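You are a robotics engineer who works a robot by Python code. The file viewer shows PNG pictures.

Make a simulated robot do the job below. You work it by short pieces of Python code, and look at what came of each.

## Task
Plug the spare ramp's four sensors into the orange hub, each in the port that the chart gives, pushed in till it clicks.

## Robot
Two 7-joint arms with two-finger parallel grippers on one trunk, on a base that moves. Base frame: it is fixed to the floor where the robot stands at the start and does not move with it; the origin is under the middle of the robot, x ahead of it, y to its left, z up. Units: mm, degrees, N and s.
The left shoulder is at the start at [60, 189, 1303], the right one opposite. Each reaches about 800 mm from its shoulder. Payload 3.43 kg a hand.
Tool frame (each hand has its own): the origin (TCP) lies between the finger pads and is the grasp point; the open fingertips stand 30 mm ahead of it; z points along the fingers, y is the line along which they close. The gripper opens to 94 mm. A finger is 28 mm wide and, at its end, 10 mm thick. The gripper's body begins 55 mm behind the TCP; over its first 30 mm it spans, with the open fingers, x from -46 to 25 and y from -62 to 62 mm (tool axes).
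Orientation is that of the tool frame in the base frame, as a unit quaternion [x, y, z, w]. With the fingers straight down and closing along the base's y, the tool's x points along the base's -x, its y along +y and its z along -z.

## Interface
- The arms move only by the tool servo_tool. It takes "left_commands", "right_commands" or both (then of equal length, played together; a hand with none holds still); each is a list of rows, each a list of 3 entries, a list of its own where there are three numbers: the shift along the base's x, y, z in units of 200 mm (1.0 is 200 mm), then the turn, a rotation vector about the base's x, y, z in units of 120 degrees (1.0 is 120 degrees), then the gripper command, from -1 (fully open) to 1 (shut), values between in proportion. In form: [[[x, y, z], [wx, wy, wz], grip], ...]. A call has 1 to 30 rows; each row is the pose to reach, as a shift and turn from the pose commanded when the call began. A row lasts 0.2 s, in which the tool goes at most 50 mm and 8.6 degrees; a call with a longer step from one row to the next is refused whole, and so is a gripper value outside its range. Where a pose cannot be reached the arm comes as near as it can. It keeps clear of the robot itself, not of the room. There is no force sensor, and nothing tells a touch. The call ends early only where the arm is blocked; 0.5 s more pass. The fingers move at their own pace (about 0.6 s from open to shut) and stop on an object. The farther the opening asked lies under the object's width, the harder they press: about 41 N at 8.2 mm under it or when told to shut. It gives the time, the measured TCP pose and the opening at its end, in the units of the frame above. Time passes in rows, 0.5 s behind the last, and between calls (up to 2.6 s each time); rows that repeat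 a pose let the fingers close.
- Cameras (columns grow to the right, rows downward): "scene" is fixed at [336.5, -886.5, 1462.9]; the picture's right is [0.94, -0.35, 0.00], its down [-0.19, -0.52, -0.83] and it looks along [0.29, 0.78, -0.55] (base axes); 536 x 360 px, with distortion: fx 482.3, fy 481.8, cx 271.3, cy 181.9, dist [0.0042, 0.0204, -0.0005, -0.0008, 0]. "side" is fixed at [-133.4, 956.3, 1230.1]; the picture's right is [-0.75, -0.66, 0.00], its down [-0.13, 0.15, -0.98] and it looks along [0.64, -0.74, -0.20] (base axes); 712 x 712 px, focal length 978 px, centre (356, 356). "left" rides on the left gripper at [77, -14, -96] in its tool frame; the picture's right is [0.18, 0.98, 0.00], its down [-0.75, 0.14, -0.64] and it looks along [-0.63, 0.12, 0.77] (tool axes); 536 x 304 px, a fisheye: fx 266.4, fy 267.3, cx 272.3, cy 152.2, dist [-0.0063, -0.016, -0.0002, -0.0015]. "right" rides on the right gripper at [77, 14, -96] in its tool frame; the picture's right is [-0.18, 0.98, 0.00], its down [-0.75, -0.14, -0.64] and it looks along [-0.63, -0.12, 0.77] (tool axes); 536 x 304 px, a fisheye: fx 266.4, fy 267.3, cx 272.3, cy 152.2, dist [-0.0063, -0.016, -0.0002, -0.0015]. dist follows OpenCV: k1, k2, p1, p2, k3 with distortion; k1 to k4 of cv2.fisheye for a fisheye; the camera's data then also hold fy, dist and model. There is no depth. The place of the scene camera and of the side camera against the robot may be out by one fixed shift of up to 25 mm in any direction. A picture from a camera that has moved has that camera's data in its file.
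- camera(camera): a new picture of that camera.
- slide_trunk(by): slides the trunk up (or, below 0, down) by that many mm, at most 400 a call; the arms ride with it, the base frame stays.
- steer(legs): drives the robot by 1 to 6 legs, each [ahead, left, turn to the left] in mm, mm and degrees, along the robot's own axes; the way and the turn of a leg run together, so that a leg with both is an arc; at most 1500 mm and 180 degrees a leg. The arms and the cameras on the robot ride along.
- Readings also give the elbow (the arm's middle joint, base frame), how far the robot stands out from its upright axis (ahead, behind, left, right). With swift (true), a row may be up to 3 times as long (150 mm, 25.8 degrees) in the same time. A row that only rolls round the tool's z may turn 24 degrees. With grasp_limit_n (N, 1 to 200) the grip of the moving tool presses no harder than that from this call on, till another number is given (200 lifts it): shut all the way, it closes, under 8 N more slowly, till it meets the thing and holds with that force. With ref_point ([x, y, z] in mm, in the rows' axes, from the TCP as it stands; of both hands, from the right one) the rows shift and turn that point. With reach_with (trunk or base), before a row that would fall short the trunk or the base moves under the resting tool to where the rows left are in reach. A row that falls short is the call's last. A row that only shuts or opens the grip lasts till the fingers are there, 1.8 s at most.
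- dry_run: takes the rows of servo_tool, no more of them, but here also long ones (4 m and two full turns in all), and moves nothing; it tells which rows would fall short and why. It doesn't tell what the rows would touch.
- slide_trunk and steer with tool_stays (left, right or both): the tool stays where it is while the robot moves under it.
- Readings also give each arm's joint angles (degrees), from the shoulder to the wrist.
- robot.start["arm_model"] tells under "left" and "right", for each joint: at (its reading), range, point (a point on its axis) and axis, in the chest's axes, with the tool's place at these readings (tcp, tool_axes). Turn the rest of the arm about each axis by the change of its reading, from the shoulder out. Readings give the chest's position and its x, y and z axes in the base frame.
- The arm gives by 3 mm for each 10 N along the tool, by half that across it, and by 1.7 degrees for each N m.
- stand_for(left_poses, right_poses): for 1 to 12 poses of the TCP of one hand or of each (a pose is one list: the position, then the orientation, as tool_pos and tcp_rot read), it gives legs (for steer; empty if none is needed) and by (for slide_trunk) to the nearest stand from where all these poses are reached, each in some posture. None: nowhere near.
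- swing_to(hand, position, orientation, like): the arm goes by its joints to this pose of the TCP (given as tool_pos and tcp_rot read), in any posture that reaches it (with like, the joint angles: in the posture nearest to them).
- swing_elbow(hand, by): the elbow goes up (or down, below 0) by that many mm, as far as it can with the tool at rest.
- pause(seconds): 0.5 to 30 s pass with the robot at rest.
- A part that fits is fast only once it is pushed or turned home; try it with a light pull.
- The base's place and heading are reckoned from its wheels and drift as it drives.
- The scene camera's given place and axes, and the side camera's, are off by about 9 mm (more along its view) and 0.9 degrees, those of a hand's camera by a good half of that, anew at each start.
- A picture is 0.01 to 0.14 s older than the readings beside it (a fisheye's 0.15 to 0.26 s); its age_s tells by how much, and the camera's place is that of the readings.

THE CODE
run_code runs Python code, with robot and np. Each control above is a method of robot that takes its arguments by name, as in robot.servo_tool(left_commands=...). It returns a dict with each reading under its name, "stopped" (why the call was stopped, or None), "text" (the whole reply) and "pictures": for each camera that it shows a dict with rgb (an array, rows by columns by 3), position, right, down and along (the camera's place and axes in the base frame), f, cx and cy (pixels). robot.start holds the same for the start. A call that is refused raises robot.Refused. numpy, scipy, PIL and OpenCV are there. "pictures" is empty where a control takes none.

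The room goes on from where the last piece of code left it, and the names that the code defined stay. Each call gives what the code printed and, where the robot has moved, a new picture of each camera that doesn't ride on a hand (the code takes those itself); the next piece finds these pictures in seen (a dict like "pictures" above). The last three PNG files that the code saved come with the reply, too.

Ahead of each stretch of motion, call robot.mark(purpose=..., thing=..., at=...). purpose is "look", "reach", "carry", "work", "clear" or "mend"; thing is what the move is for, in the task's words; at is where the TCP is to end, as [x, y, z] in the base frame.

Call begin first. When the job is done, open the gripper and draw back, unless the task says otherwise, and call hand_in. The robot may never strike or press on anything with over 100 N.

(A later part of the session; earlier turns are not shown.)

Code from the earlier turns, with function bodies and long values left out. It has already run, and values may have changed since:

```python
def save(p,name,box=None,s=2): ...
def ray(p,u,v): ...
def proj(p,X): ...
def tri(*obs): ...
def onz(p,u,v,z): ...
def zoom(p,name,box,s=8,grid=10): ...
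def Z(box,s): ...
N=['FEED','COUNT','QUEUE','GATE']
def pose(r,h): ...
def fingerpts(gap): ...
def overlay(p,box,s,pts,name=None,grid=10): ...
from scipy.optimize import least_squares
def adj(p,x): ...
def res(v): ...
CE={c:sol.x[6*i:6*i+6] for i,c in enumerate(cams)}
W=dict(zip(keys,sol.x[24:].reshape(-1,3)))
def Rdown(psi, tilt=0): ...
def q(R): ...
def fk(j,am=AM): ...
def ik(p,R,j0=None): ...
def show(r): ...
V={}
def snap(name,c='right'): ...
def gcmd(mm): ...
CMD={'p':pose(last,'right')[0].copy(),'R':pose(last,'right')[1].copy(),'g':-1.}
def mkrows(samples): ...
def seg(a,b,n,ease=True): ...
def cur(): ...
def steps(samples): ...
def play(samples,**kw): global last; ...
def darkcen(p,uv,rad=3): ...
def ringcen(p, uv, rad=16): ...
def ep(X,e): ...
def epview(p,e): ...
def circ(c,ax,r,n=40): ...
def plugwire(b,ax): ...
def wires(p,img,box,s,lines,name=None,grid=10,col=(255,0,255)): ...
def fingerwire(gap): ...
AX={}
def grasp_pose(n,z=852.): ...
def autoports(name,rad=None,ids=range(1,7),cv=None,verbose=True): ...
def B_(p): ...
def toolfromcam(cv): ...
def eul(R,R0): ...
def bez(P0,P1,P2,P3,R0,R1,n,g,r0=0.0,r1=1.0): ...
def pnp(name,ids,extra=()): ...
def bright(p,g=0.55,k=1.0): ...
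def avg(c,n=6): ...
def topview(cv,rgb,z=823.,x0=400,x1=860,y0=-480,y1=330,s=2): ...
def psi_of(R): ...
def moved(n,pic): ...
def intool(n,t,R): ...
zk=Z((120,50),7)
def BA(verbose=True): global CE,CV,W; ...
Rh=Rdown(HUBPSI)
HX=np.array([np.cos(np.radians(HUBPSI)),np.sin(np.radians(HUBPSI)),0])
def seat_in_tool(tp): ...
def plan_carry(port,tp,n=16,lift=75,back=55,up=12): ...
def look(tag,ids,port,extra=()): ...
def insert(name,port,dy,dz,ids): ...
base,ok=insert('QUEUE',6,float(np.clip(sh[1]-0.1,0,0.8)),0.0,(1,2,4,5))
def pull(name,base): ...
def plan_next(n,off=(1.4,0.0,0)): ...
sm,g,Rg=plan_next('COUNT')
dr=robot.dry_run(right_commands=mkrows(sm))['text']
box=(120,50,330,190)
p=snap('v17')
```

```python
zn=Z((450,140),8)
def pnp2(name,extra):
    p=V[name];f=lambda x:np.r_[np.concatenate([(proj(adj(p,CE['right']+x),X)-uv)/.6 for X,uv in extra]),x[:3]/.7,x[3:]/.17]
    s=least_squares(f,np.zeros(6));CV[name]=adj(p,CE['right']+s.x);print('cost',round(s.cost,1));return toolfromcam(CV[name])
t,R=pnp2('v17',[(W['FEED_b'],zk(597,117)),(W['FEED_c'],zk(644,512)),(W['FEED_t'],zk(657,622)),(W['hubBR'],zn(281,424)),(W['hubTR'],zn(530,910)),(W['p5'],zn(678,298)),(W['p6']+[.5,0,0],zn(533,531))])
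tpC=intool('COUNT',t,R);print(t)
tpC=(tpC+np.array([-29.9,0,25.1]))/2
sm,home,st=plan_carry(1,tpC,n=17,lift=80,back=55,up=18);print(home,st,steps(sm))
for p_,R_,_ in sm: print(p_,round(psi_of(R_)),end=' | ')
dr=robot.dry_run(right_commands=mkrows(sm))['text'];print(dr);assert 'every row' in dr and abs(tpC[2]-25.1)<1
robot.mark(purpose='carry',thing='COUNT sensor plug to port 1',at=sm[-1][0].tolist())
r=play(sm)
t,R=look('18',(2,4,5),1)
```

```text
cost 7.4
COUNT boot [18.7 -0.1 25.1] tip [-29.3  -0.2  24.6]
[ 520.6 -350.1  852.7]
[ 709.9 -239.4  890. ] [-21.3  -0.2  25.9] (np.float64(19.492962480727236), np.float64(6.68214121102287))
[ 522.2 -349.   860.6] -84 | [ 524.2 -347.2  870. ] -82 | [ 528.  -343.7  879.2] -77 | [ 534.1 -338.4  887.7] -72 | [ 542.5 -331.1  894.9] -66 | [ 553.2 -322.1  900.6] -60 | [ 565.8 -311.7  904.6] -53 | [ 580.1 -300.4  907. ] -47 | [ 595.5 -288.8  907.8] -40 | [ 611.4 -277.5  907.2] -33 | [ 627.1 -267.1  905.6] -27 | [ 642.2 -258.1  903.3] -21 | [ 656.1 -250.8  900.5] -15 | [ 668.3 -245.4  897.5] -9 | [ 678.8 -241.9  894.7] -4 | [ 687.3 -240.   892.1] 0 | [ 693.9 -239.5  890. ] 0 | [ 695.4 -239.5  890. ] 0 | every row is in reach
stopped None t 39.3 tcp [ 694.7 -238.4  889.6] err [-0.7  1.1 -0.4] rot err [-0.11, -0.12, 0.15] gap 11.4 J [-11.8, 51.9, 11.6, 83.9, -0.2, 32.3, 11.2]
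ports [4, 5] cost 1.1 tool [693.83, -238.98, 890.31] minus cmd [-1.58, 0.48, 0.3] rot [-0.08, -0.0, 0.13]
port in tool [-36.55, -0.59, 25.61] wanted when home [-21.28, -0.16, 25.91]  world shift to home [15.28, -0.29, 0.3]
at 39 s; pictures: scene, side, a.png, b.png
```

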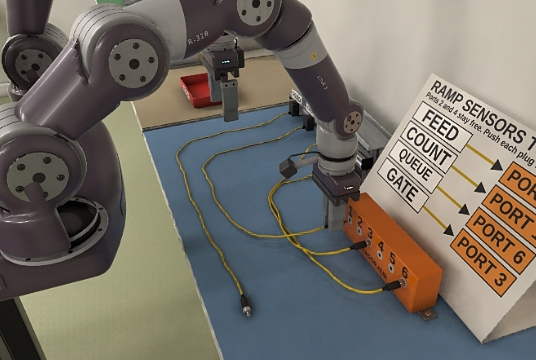

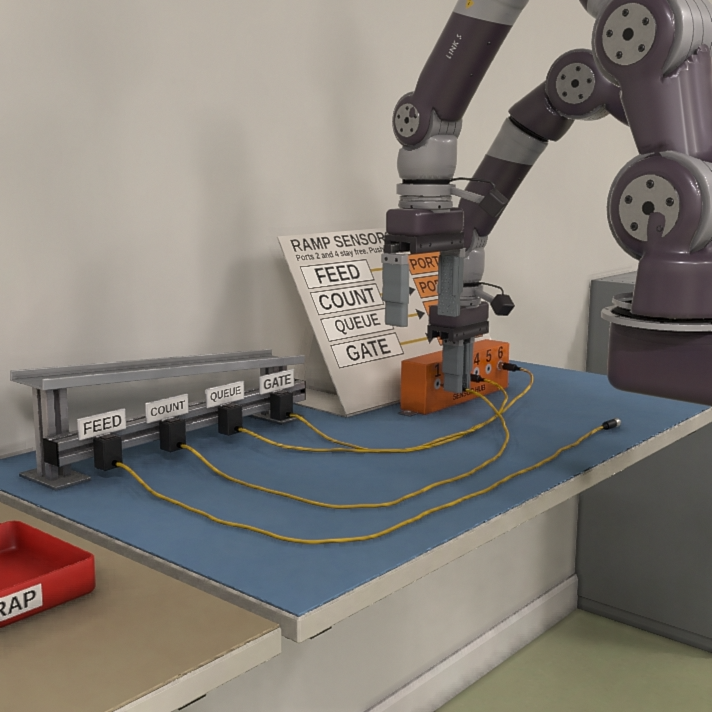

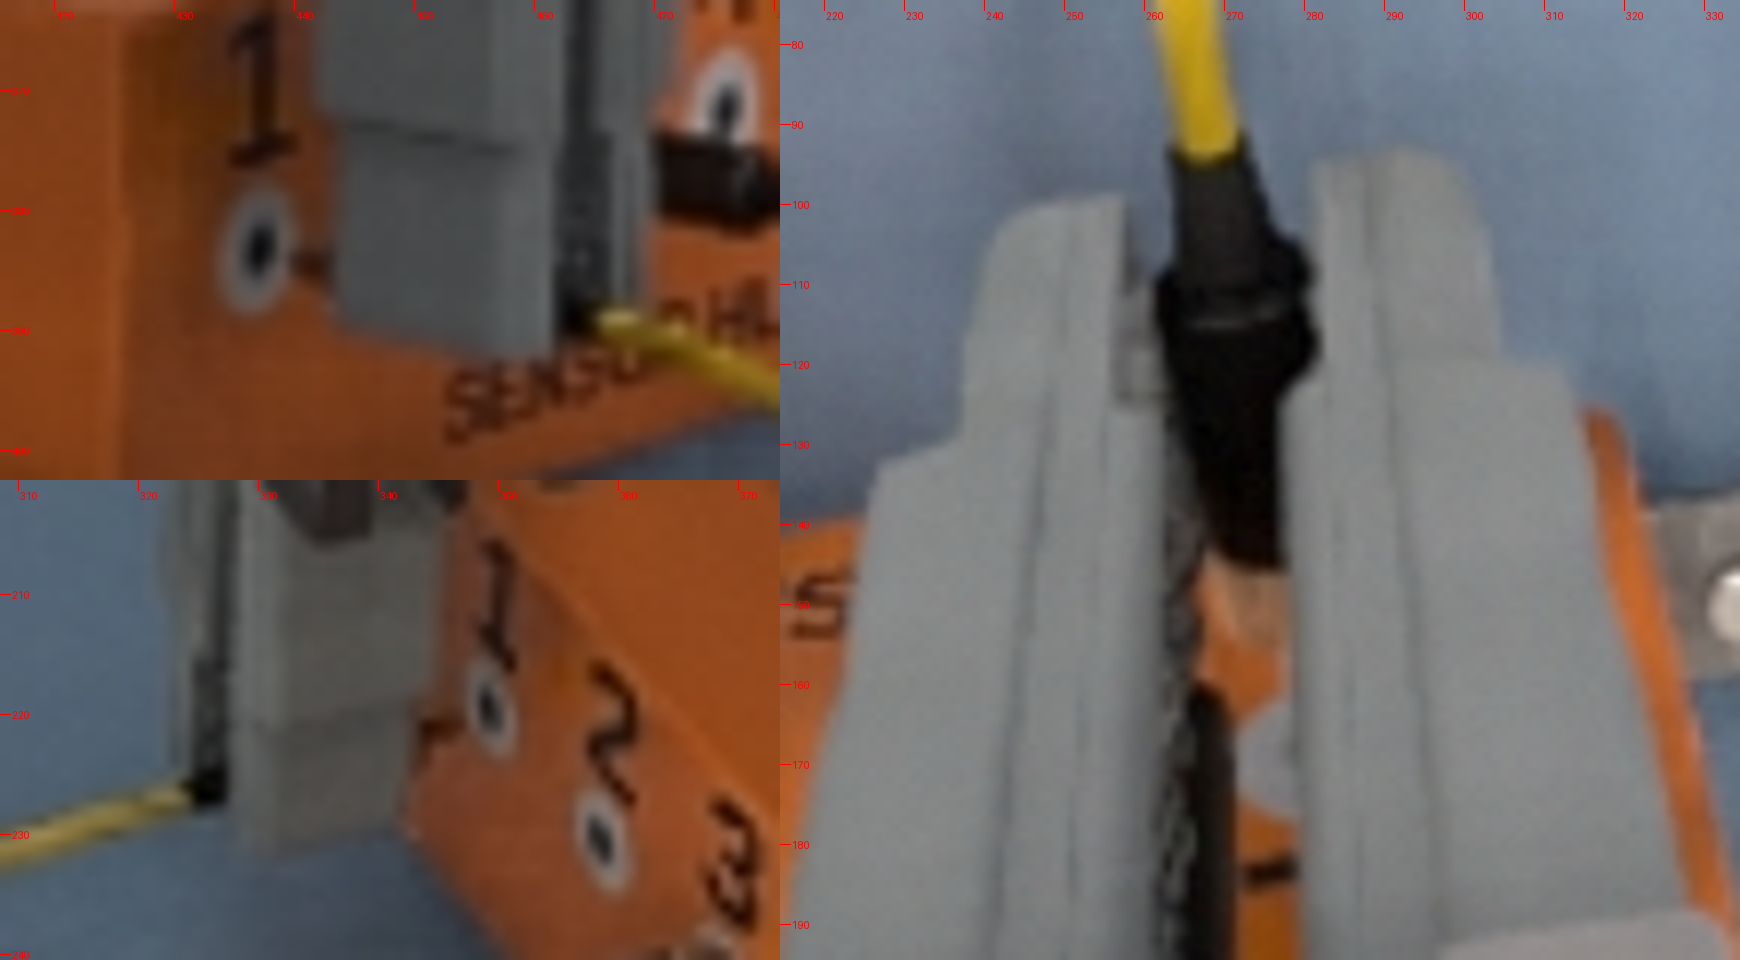

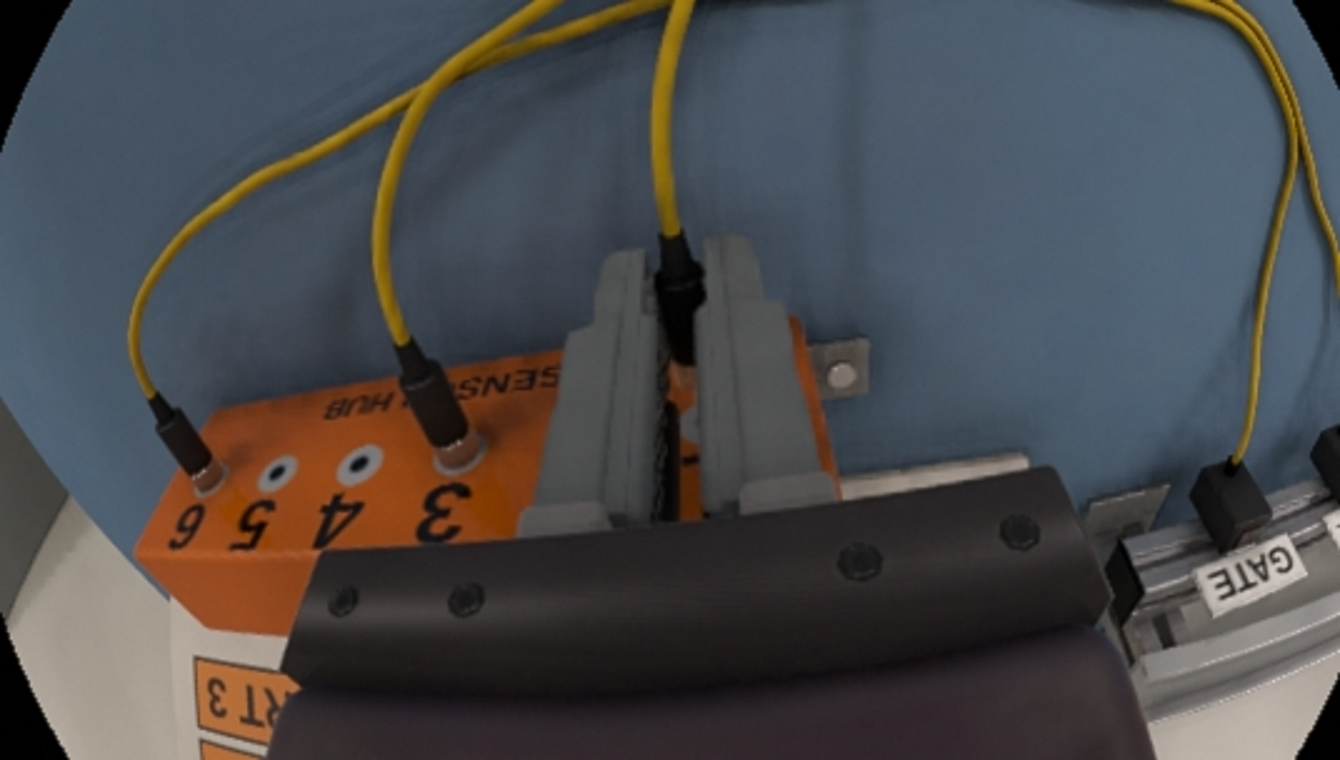

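```python
base,ok=insert('COUNT',1,-0.3,0.3,(4,5))
t,R=look('19',(4,5),1)
```

```text
stopped None t 40.6 tcp [ 704.9 -238.7  890.4] err [-6.5  0.9  0.1] rot err [-0.0, 0.57, 0.38] gap 11.4 J [-11.3, 54.5, 10.1, 80.1, 0.2, 35.9, 10.4]
ports [4, 5] cost 1.4 tool [704.74, -239.28, 891.07] minus cmd [-6.67, 0.36, 0.77] rot [-0.15, 0.65, 0.28]
left to home 4.67
stopped None t 41.4 tcp [ 709. -238.  891.] err [-11.4   1.6   0.7] rot err [-0.0, 1.15, 0.38] gap 11.4 J [-11.2, 55.9, 9.3, 78.1, 0.2, 37.8, 10.3]
ports [4, 5] cost 0.3 tool [708.92, -238.92, 891.81] minus cmd [-11.49, 0.66, 1.5] rot [-0.1, 1.04, 0.37]
port in tool [-21.95, -0.59, 26.72] wanted when home [-21.28, -0.16, 25.91]  world shift to home [0.66, -0.43, -0.82]
at 41 s; pictures: scene, side, a.png, b.png
```

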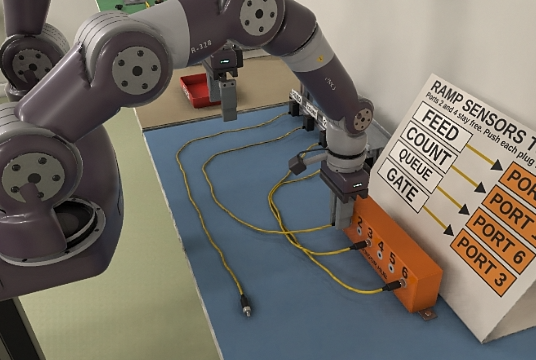

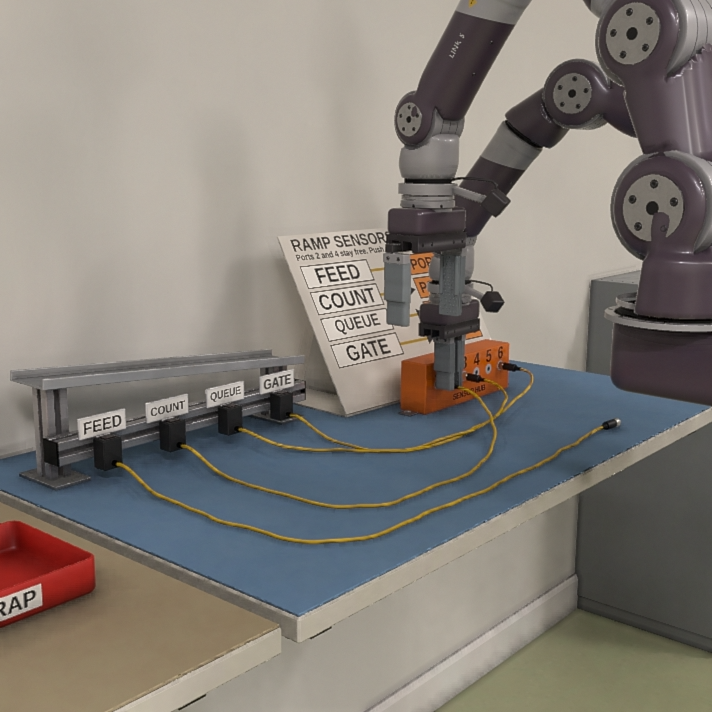

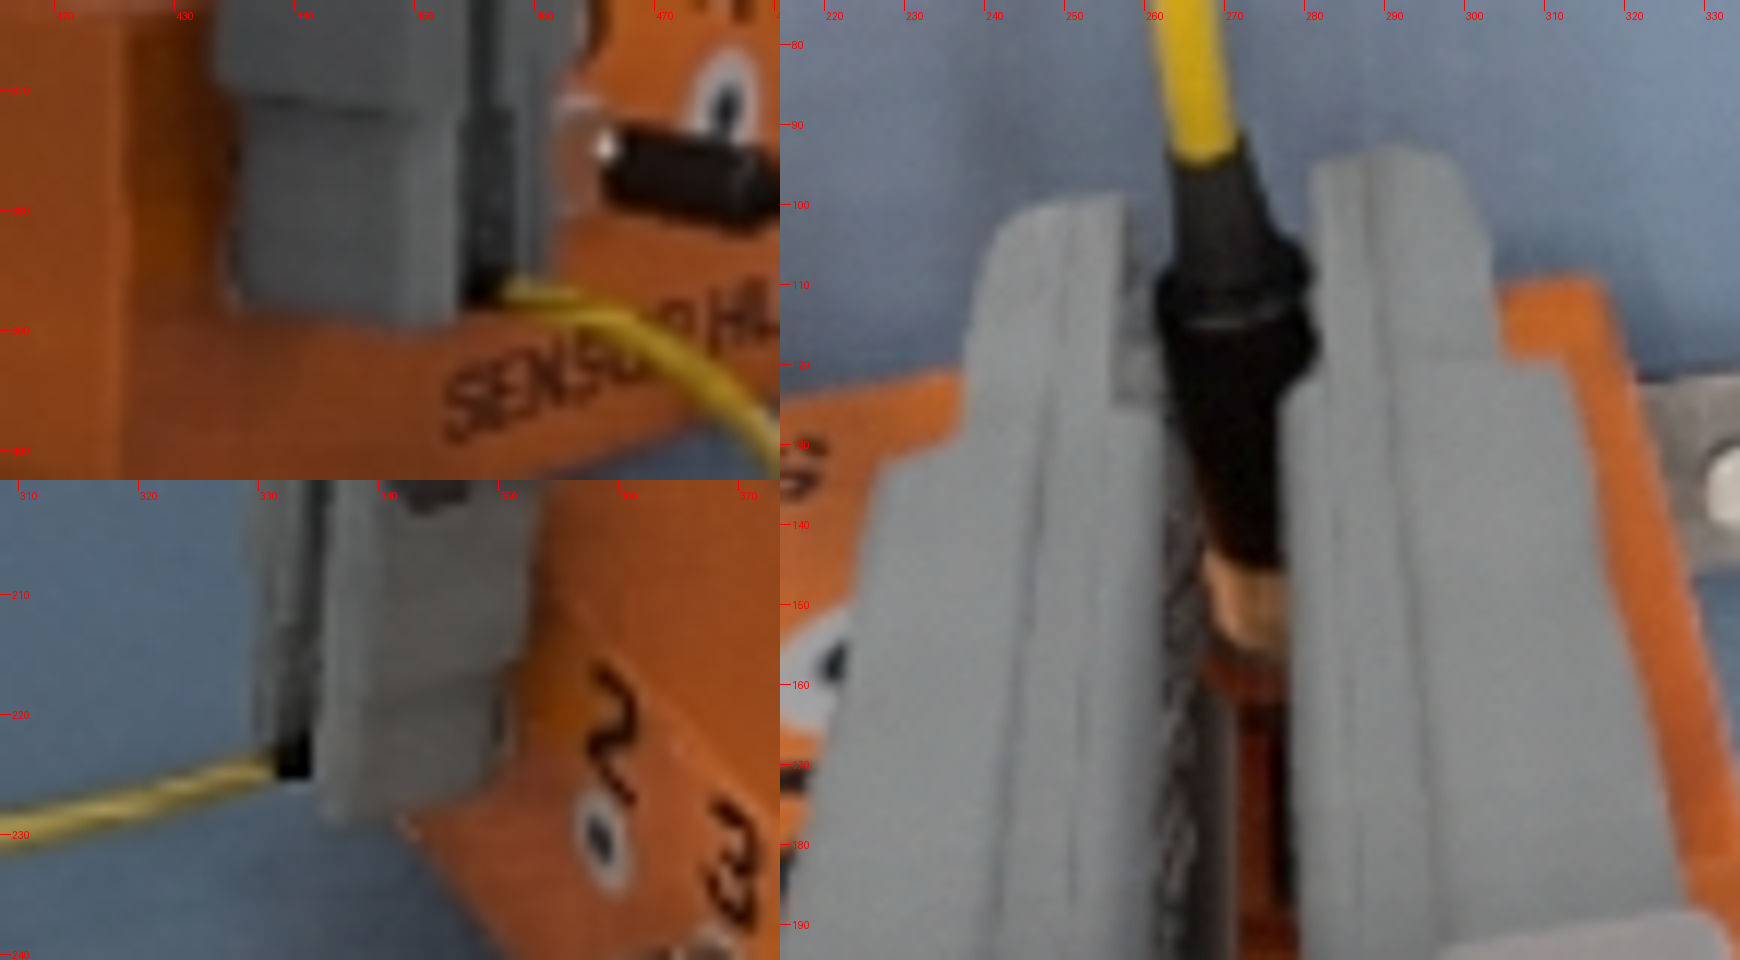

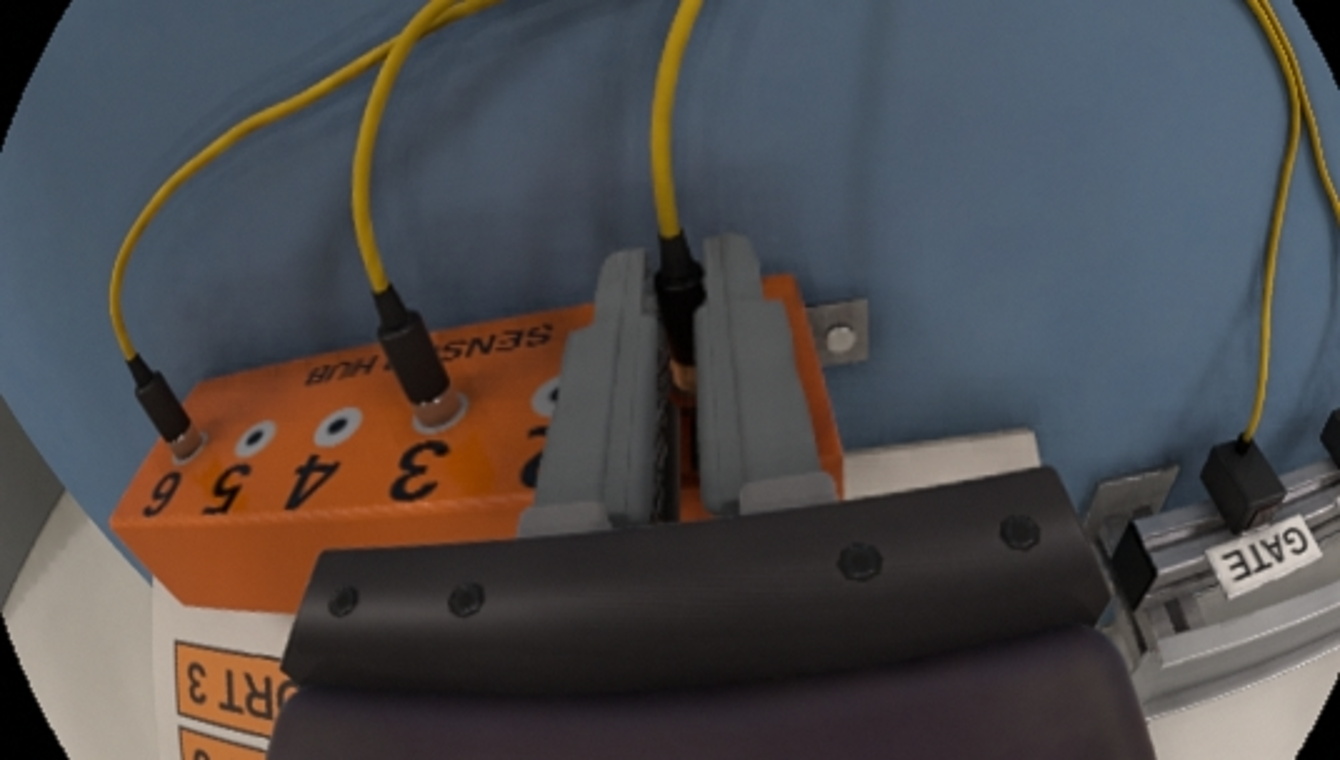

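```python
r=pull('COUNT',base)
t,R=look('20',(4,5),1)
print(moved('FEED',V['s20']))
```

```text
stopped None t 42.2 tcp [ 708.4 -238.1  890.9] err [3.7 1.6 0.6] rot err [-0.11, -0.57, 0.04] gap 11.4 J [-11.5, 53.4, 10.8, 81.3, -0.2, 33.8, 11.1]
ports [4, 5] cost 1.4 tool [708.9, -239.27, 890.48] minus cmd [4.19, 0.42, 0.17] rot [-0.13, -0.62, 0.11]
port in tool [-21.2, -0.12, 26.01] wanted when home [-21.28, -0.16, 25.91]  world shift to home [-0.07, 0.03, -0.1]
(0.973, (0, 0))
at 42 s; pictures: scene, side, a.png, b.png
```

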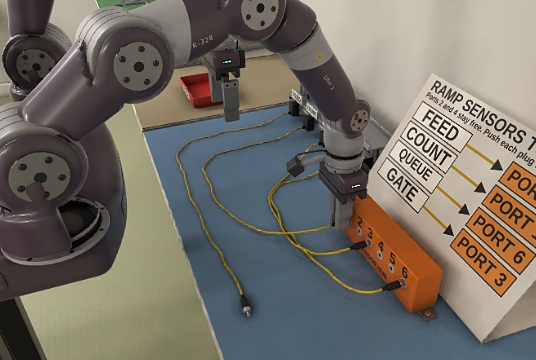

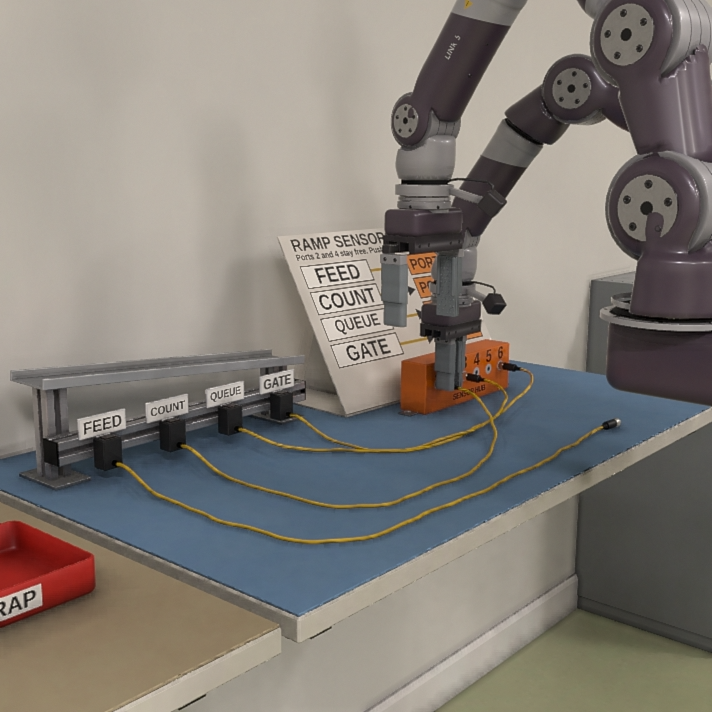

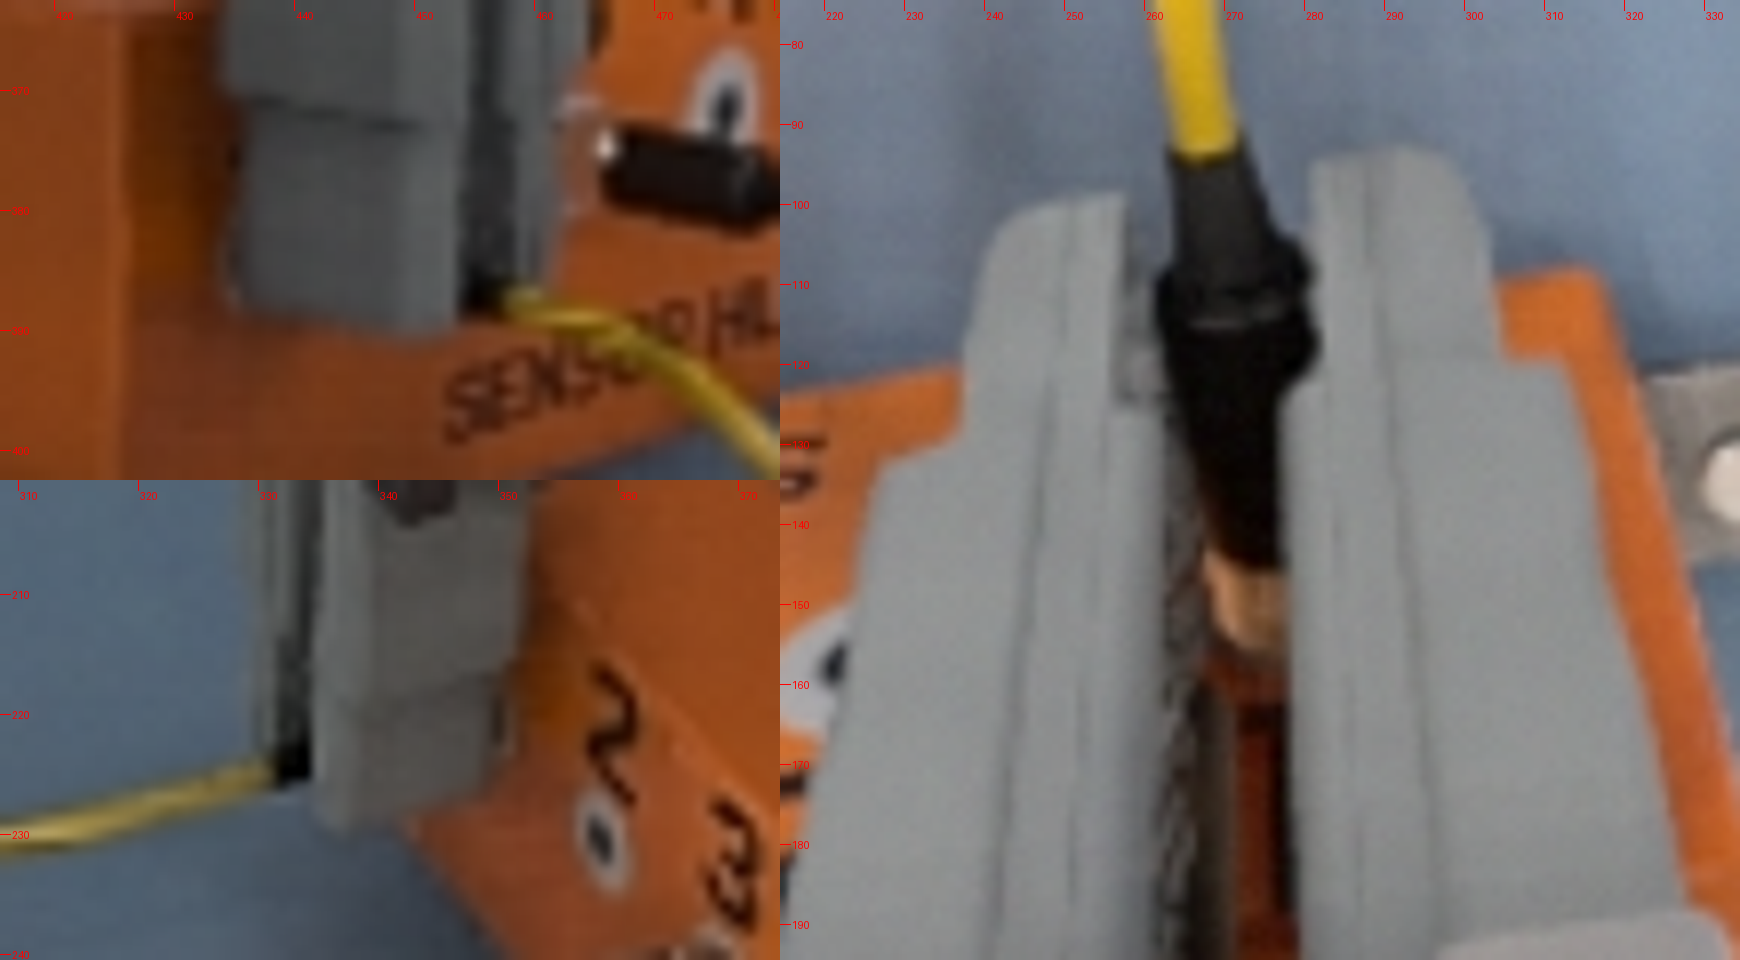

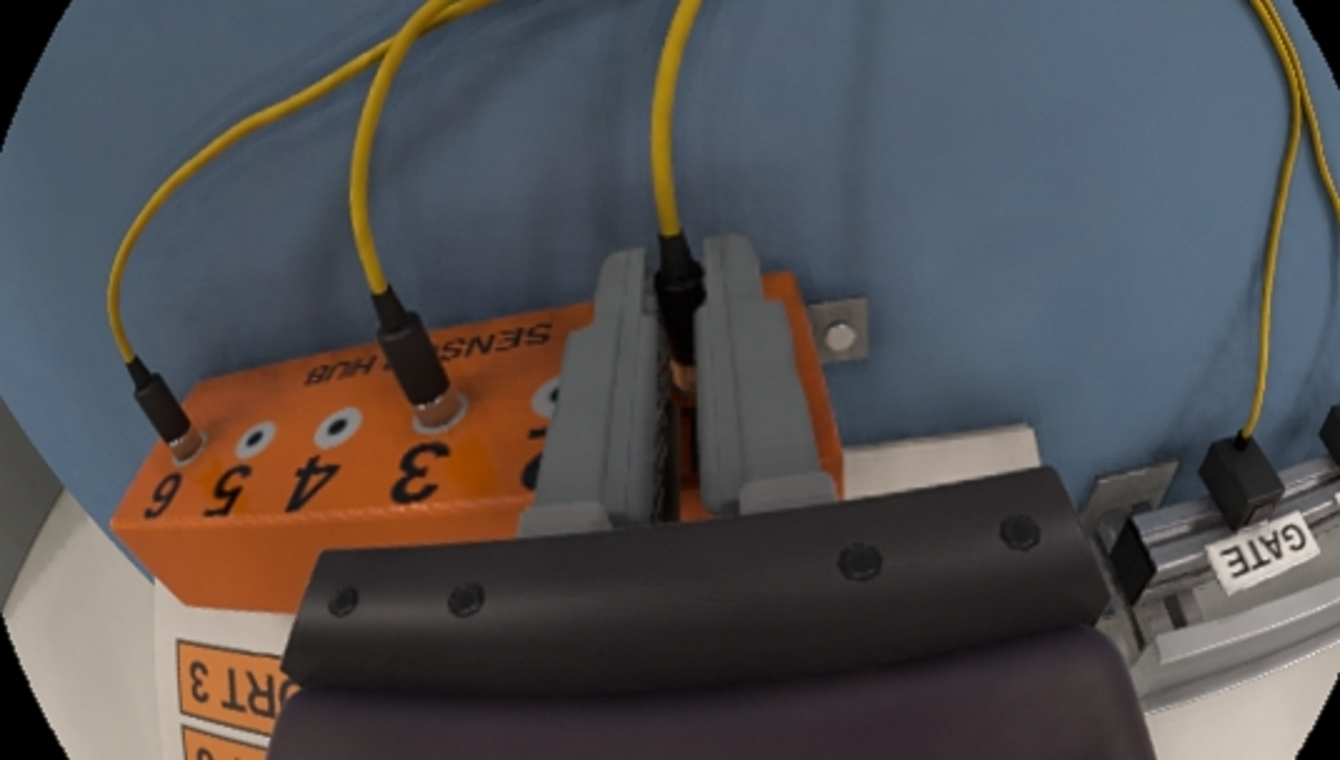

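```python
g,Rg=grasp_pose('FEED',851.6);g=g+[1.2,0,0];p0=CMD['p']
sm=bez(p0,p0+[-3,0,70],g+[0,0,125],g+[0,0,3],CMD['R'],Rg,20,gcmd(26),r0=2/20,r1=17/20)+[(g,Rg,gcmd(26))]
dr=robot.dry_run(right_commands=mkrows(sm))['text'];print(steps(sm),dr);assert 'every row' in dr
robot.mark(purpose='clear',thing='COUNT sensor plug',at=CMD['p'].tolist())
r=play([(CMD['p'].copy(),CMD['R'],gcmd(26))])
robot.mark(purpose='reach',thing='FEED sensor plug',at=g.tolist())
r=play(sm)
p=snap('v21');save(p,'a.png',s=3)
box=(120,50,330,190)
wires(adj(p,CE['right']),bright(p,.8,1.4),box,7,plugwire(W['FEED_b'],AX['FEED']),'b.png')
```

```text
(np.float64(21.03314032762416), np.float64(7.389254424405345)) every row is in reach
stopped None t 43.0 tcp [ 705.1 -238.2  890.3] err [ 0.4  1.5 -0. ] rot err [0.23, 0.0, 0.04] gap 26.4 J [-11.4, 53.3, 10.9, 81.5, 0.2, 34.0, 10.7]
stopped None t 47.5 tcp [ 484.9 -330.2  852.9] err [-2.1 -0.1  1.3] rot err [0.02, 0.32, 0.02] gap 26.4 J [-0.4, 37.5, 28.2, 124.7, 0.2, -10.3, 96.1]
at 48 s; pictures: scene, side, a.png, b.png
```

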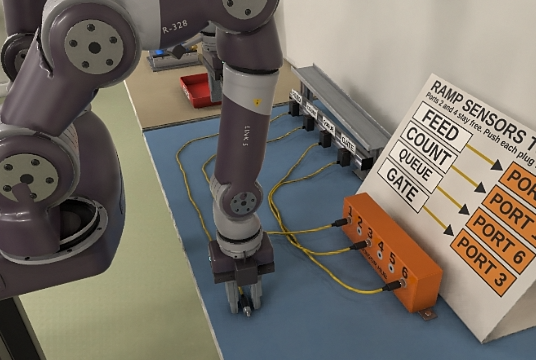

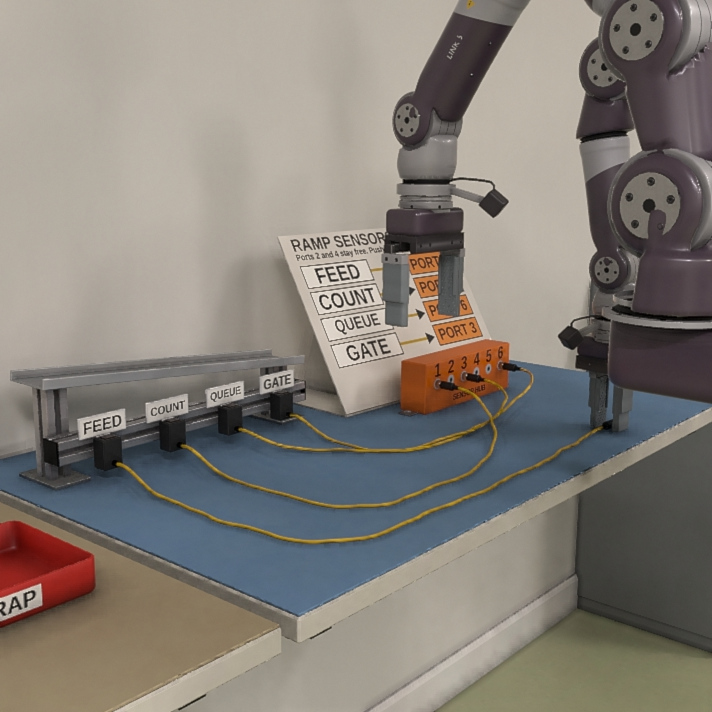

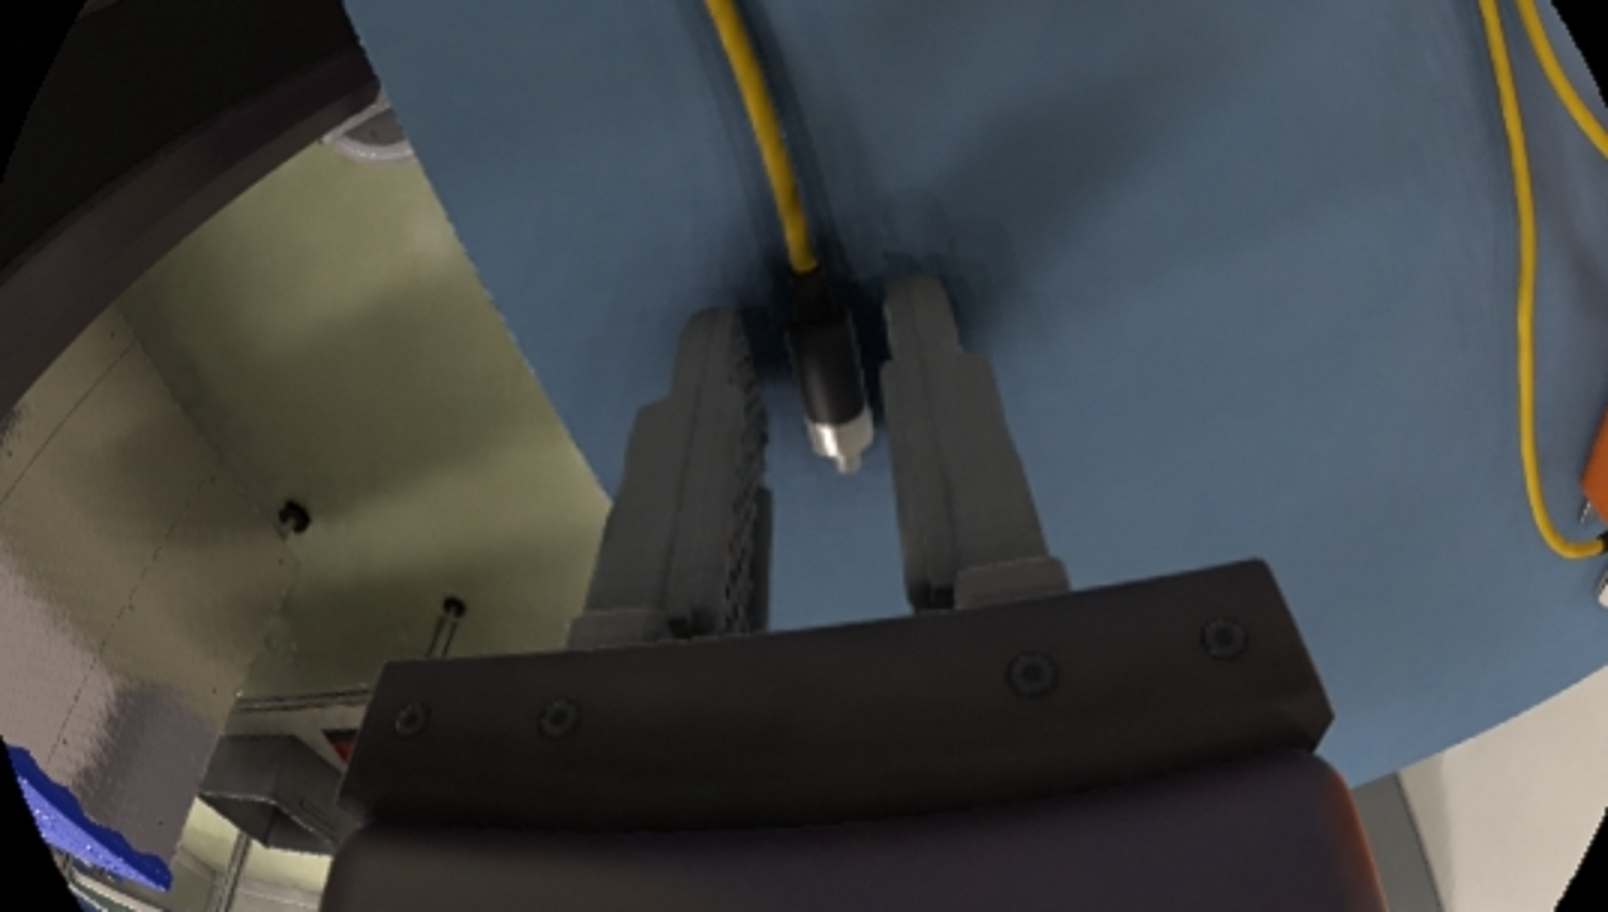

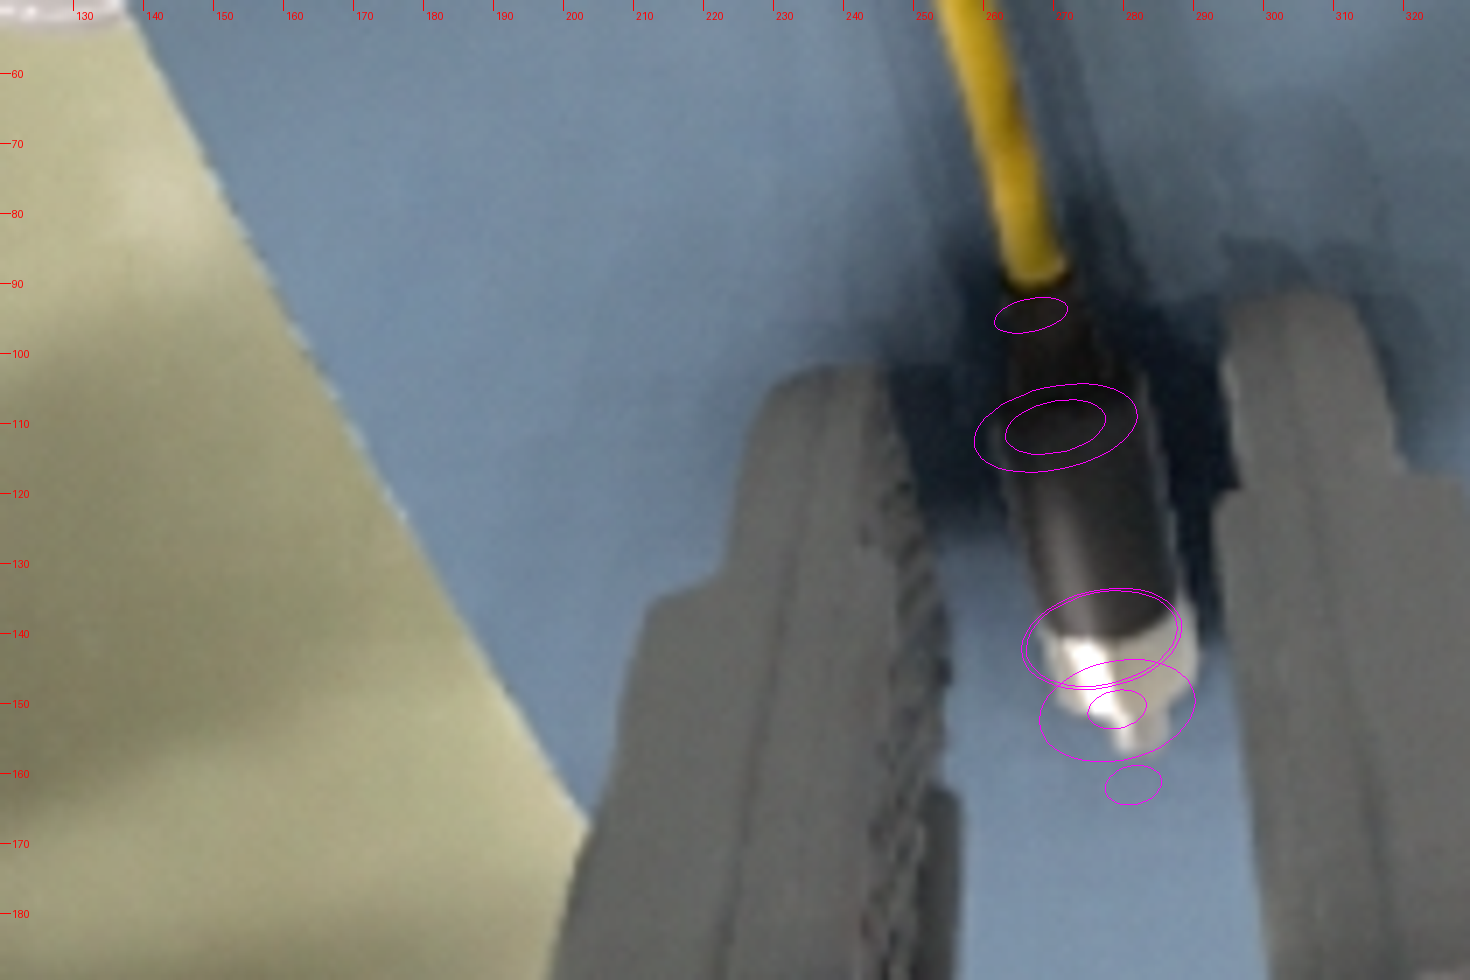

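```python
g2=CMD['p']-1.5*AX['FEED']*[1,1,0]+[0,0,-0.6]
r=play([(g2,CMD['R'],gcmd(26)),(g2,CMD['R'],1.)])
p=snap('v22');zoom(bright(p,.8,1.4),'a.png',(120,50,330,190),7)
t,R=toolfromcam(adj(p,CE['right']));print(t);intool('FEED',t,R)
topview(CV['scene'],snap('s22','scene')['rgb']).save('b.png')
for a,b in [((391,288),(522,369)),((350,291),(533,378))]: pass
```

```text
stopped None t 48.2 tcp [ 485.7 -327.5  851.8] err [-1.4  1.2  0.8] rot err [0.02, 0.32, 0.18] gap 11.5 J [-0.8, 37.6, 28.2, 124.6, 0.2, -10.2, 96.6]
[ 486.4 -330.1  851.2]
FEED boot [17.9 -0.5 23.7] tip [-30.1  -0.6  23.5]
at 48 s; pictures: scene, side, a.png, b.png
```

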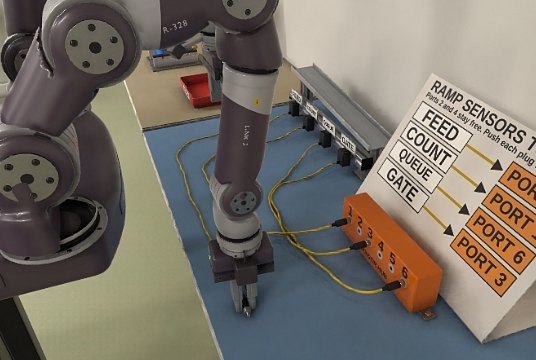

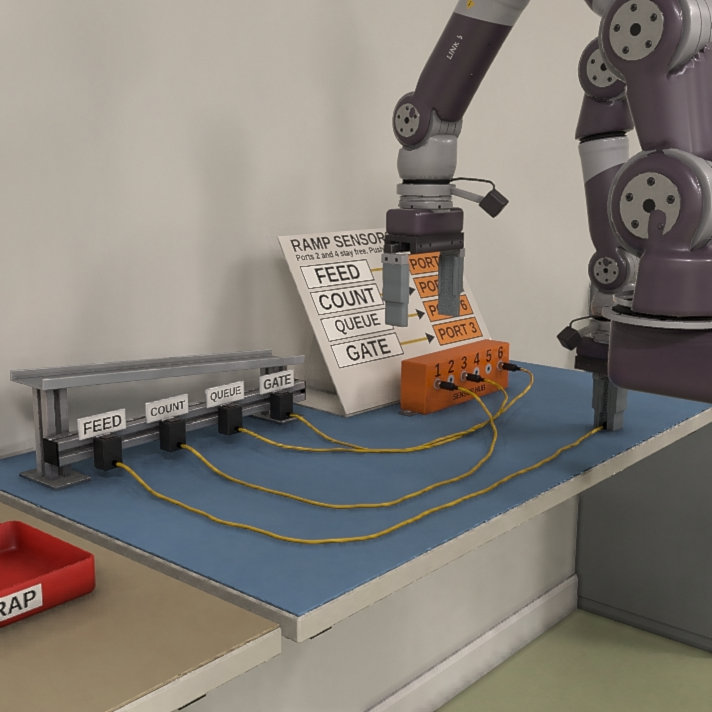

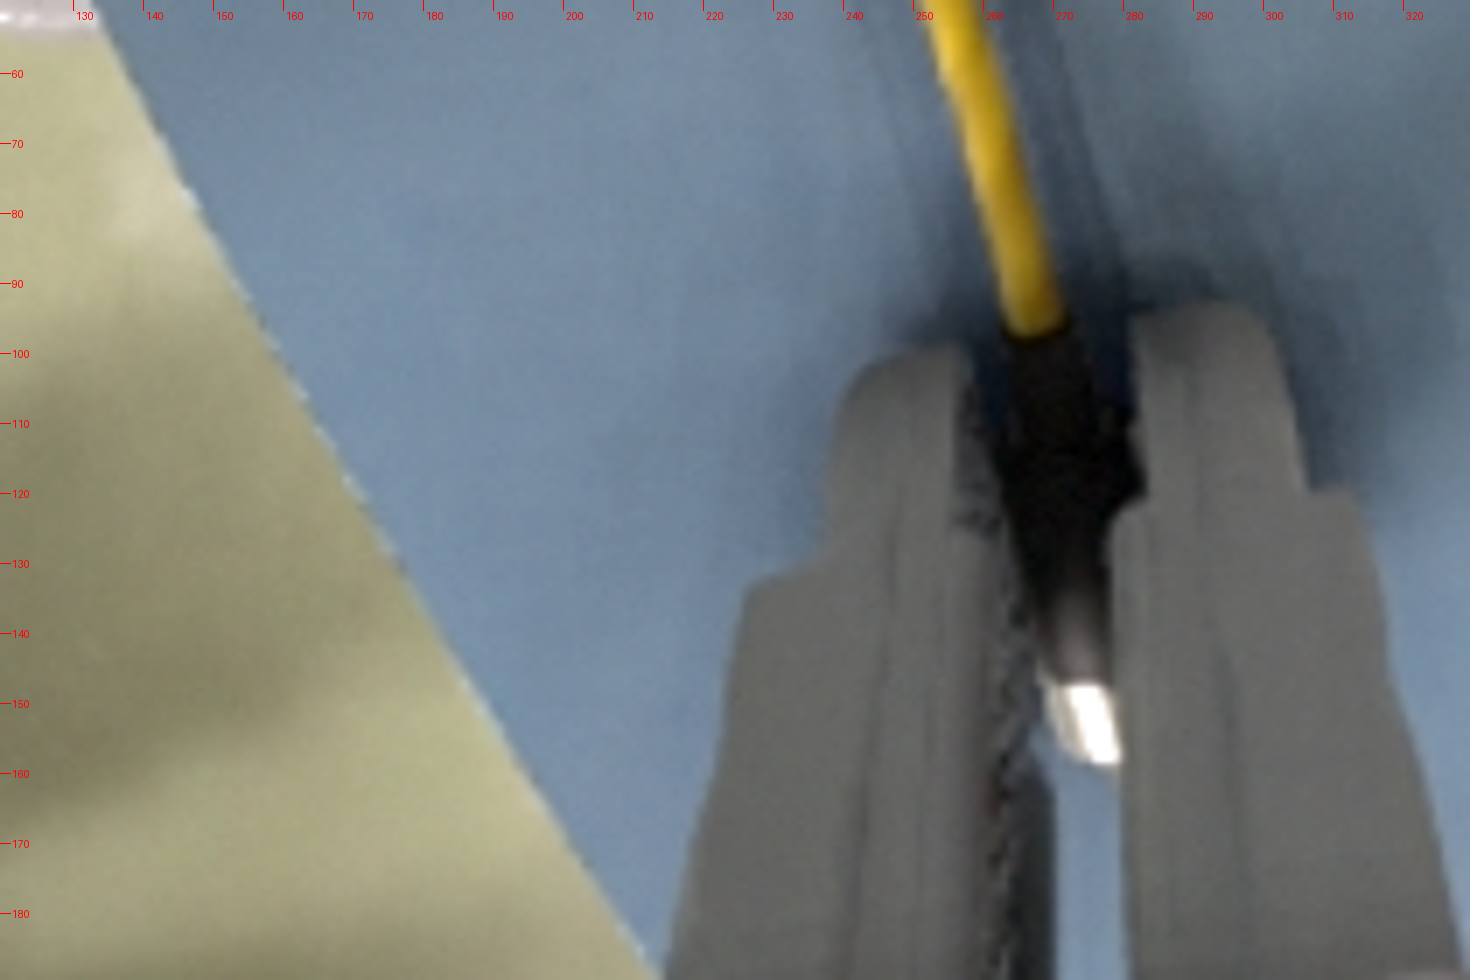

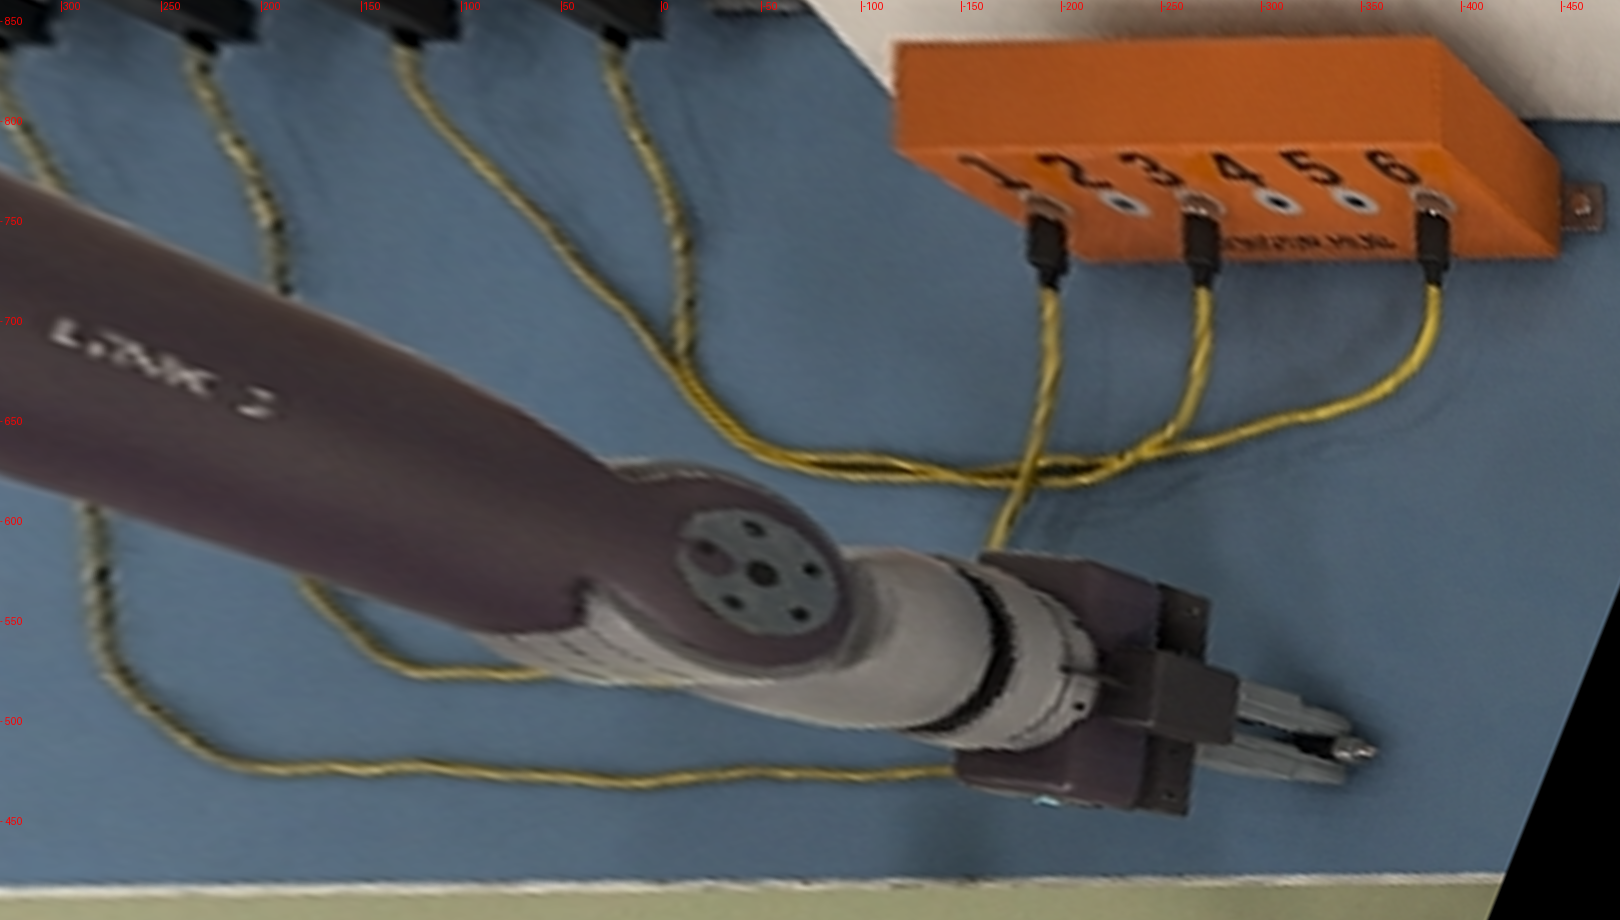

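```python
tpF=np.array([-30.2,0,24.0])
sm,home,st=plan_carry(5,tpF,n=18,lift=80,back=45,up=25);print(home,st,steps(sm))
for p_,R_,_ in sm: print(p_,round(psi_of(R_)),end=' | ')
dr=robot.dry_run(right_commands=mkrows(sm))['text'];print(dr);assert 'every row' in dr
robot.mark(purpose='carry',thing='FEED sensor plug to port 5',at=sm[-1][0].tolist())
r=play(sm)
t,R=look('23',(2,4),5)
```

```text
[ 710.4 -383.6  889.1] [-21.9  -0.2  25. ] (np.float64(19.510182011993262), np.float64(7.148241244034274))
[ 487.8 -328.9  859.5] -96 | [ 490.2 -329.7  868.5] -94 | [ 494.8 -331.2  877.4] -89 | [ 502.  -333.6  885.8] -83 | [ 511.9 -336.8  893.3] -77 | [ 524.5 -340.9  899.6] -71 | [ 539.5 -345.6  904.4] -64 | [ 556.3 -350.8  907.7] -57 | [ 574.5 -356.3  909.4] -50 | [ 593.2 -361.8  909.8] -42 | [ 611.8 -367.   909. ] -35 | [ 629.5 -371.7  907.2] -28 | [ 645.7 -375.7  904.6] -22 | [ 660.  -378.9  901.5] -15 | [ 672.1 -381.3  898.3] -10 | [ 681.8 -382.8  895. ] -4 | [ 689.1 -383.5  891.9] 0 | [ 694.4 -383.7  889.1] 0 | [ 695.9 -383.7  889.1] 0 | every row is in reach
stopped None t 52.5 tcp [ 695.3 -381.4  890.1] err [-0.6  2.3  1. ] rot err [-0.34, -0.12, -0.08] gap 11.5 J [6.3, 54.1, 6.3, 89.1, -0.5, 30.1, -6.3]
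ports [2, 4] cost 0.7 tool [695.56, -383.74, 889.78] minus cmd [-0.38, -0.04, 0.65] rot [-0.27, -0.26, -0.13]
port in tool [-35.85, 0.18, 25.25] wanted when home [-21.89, -0.16, 25.04]  world shift to home [13.96, 0.41, -0.15]
at 52 s; pictures: scene, side, a.png, b.png
```

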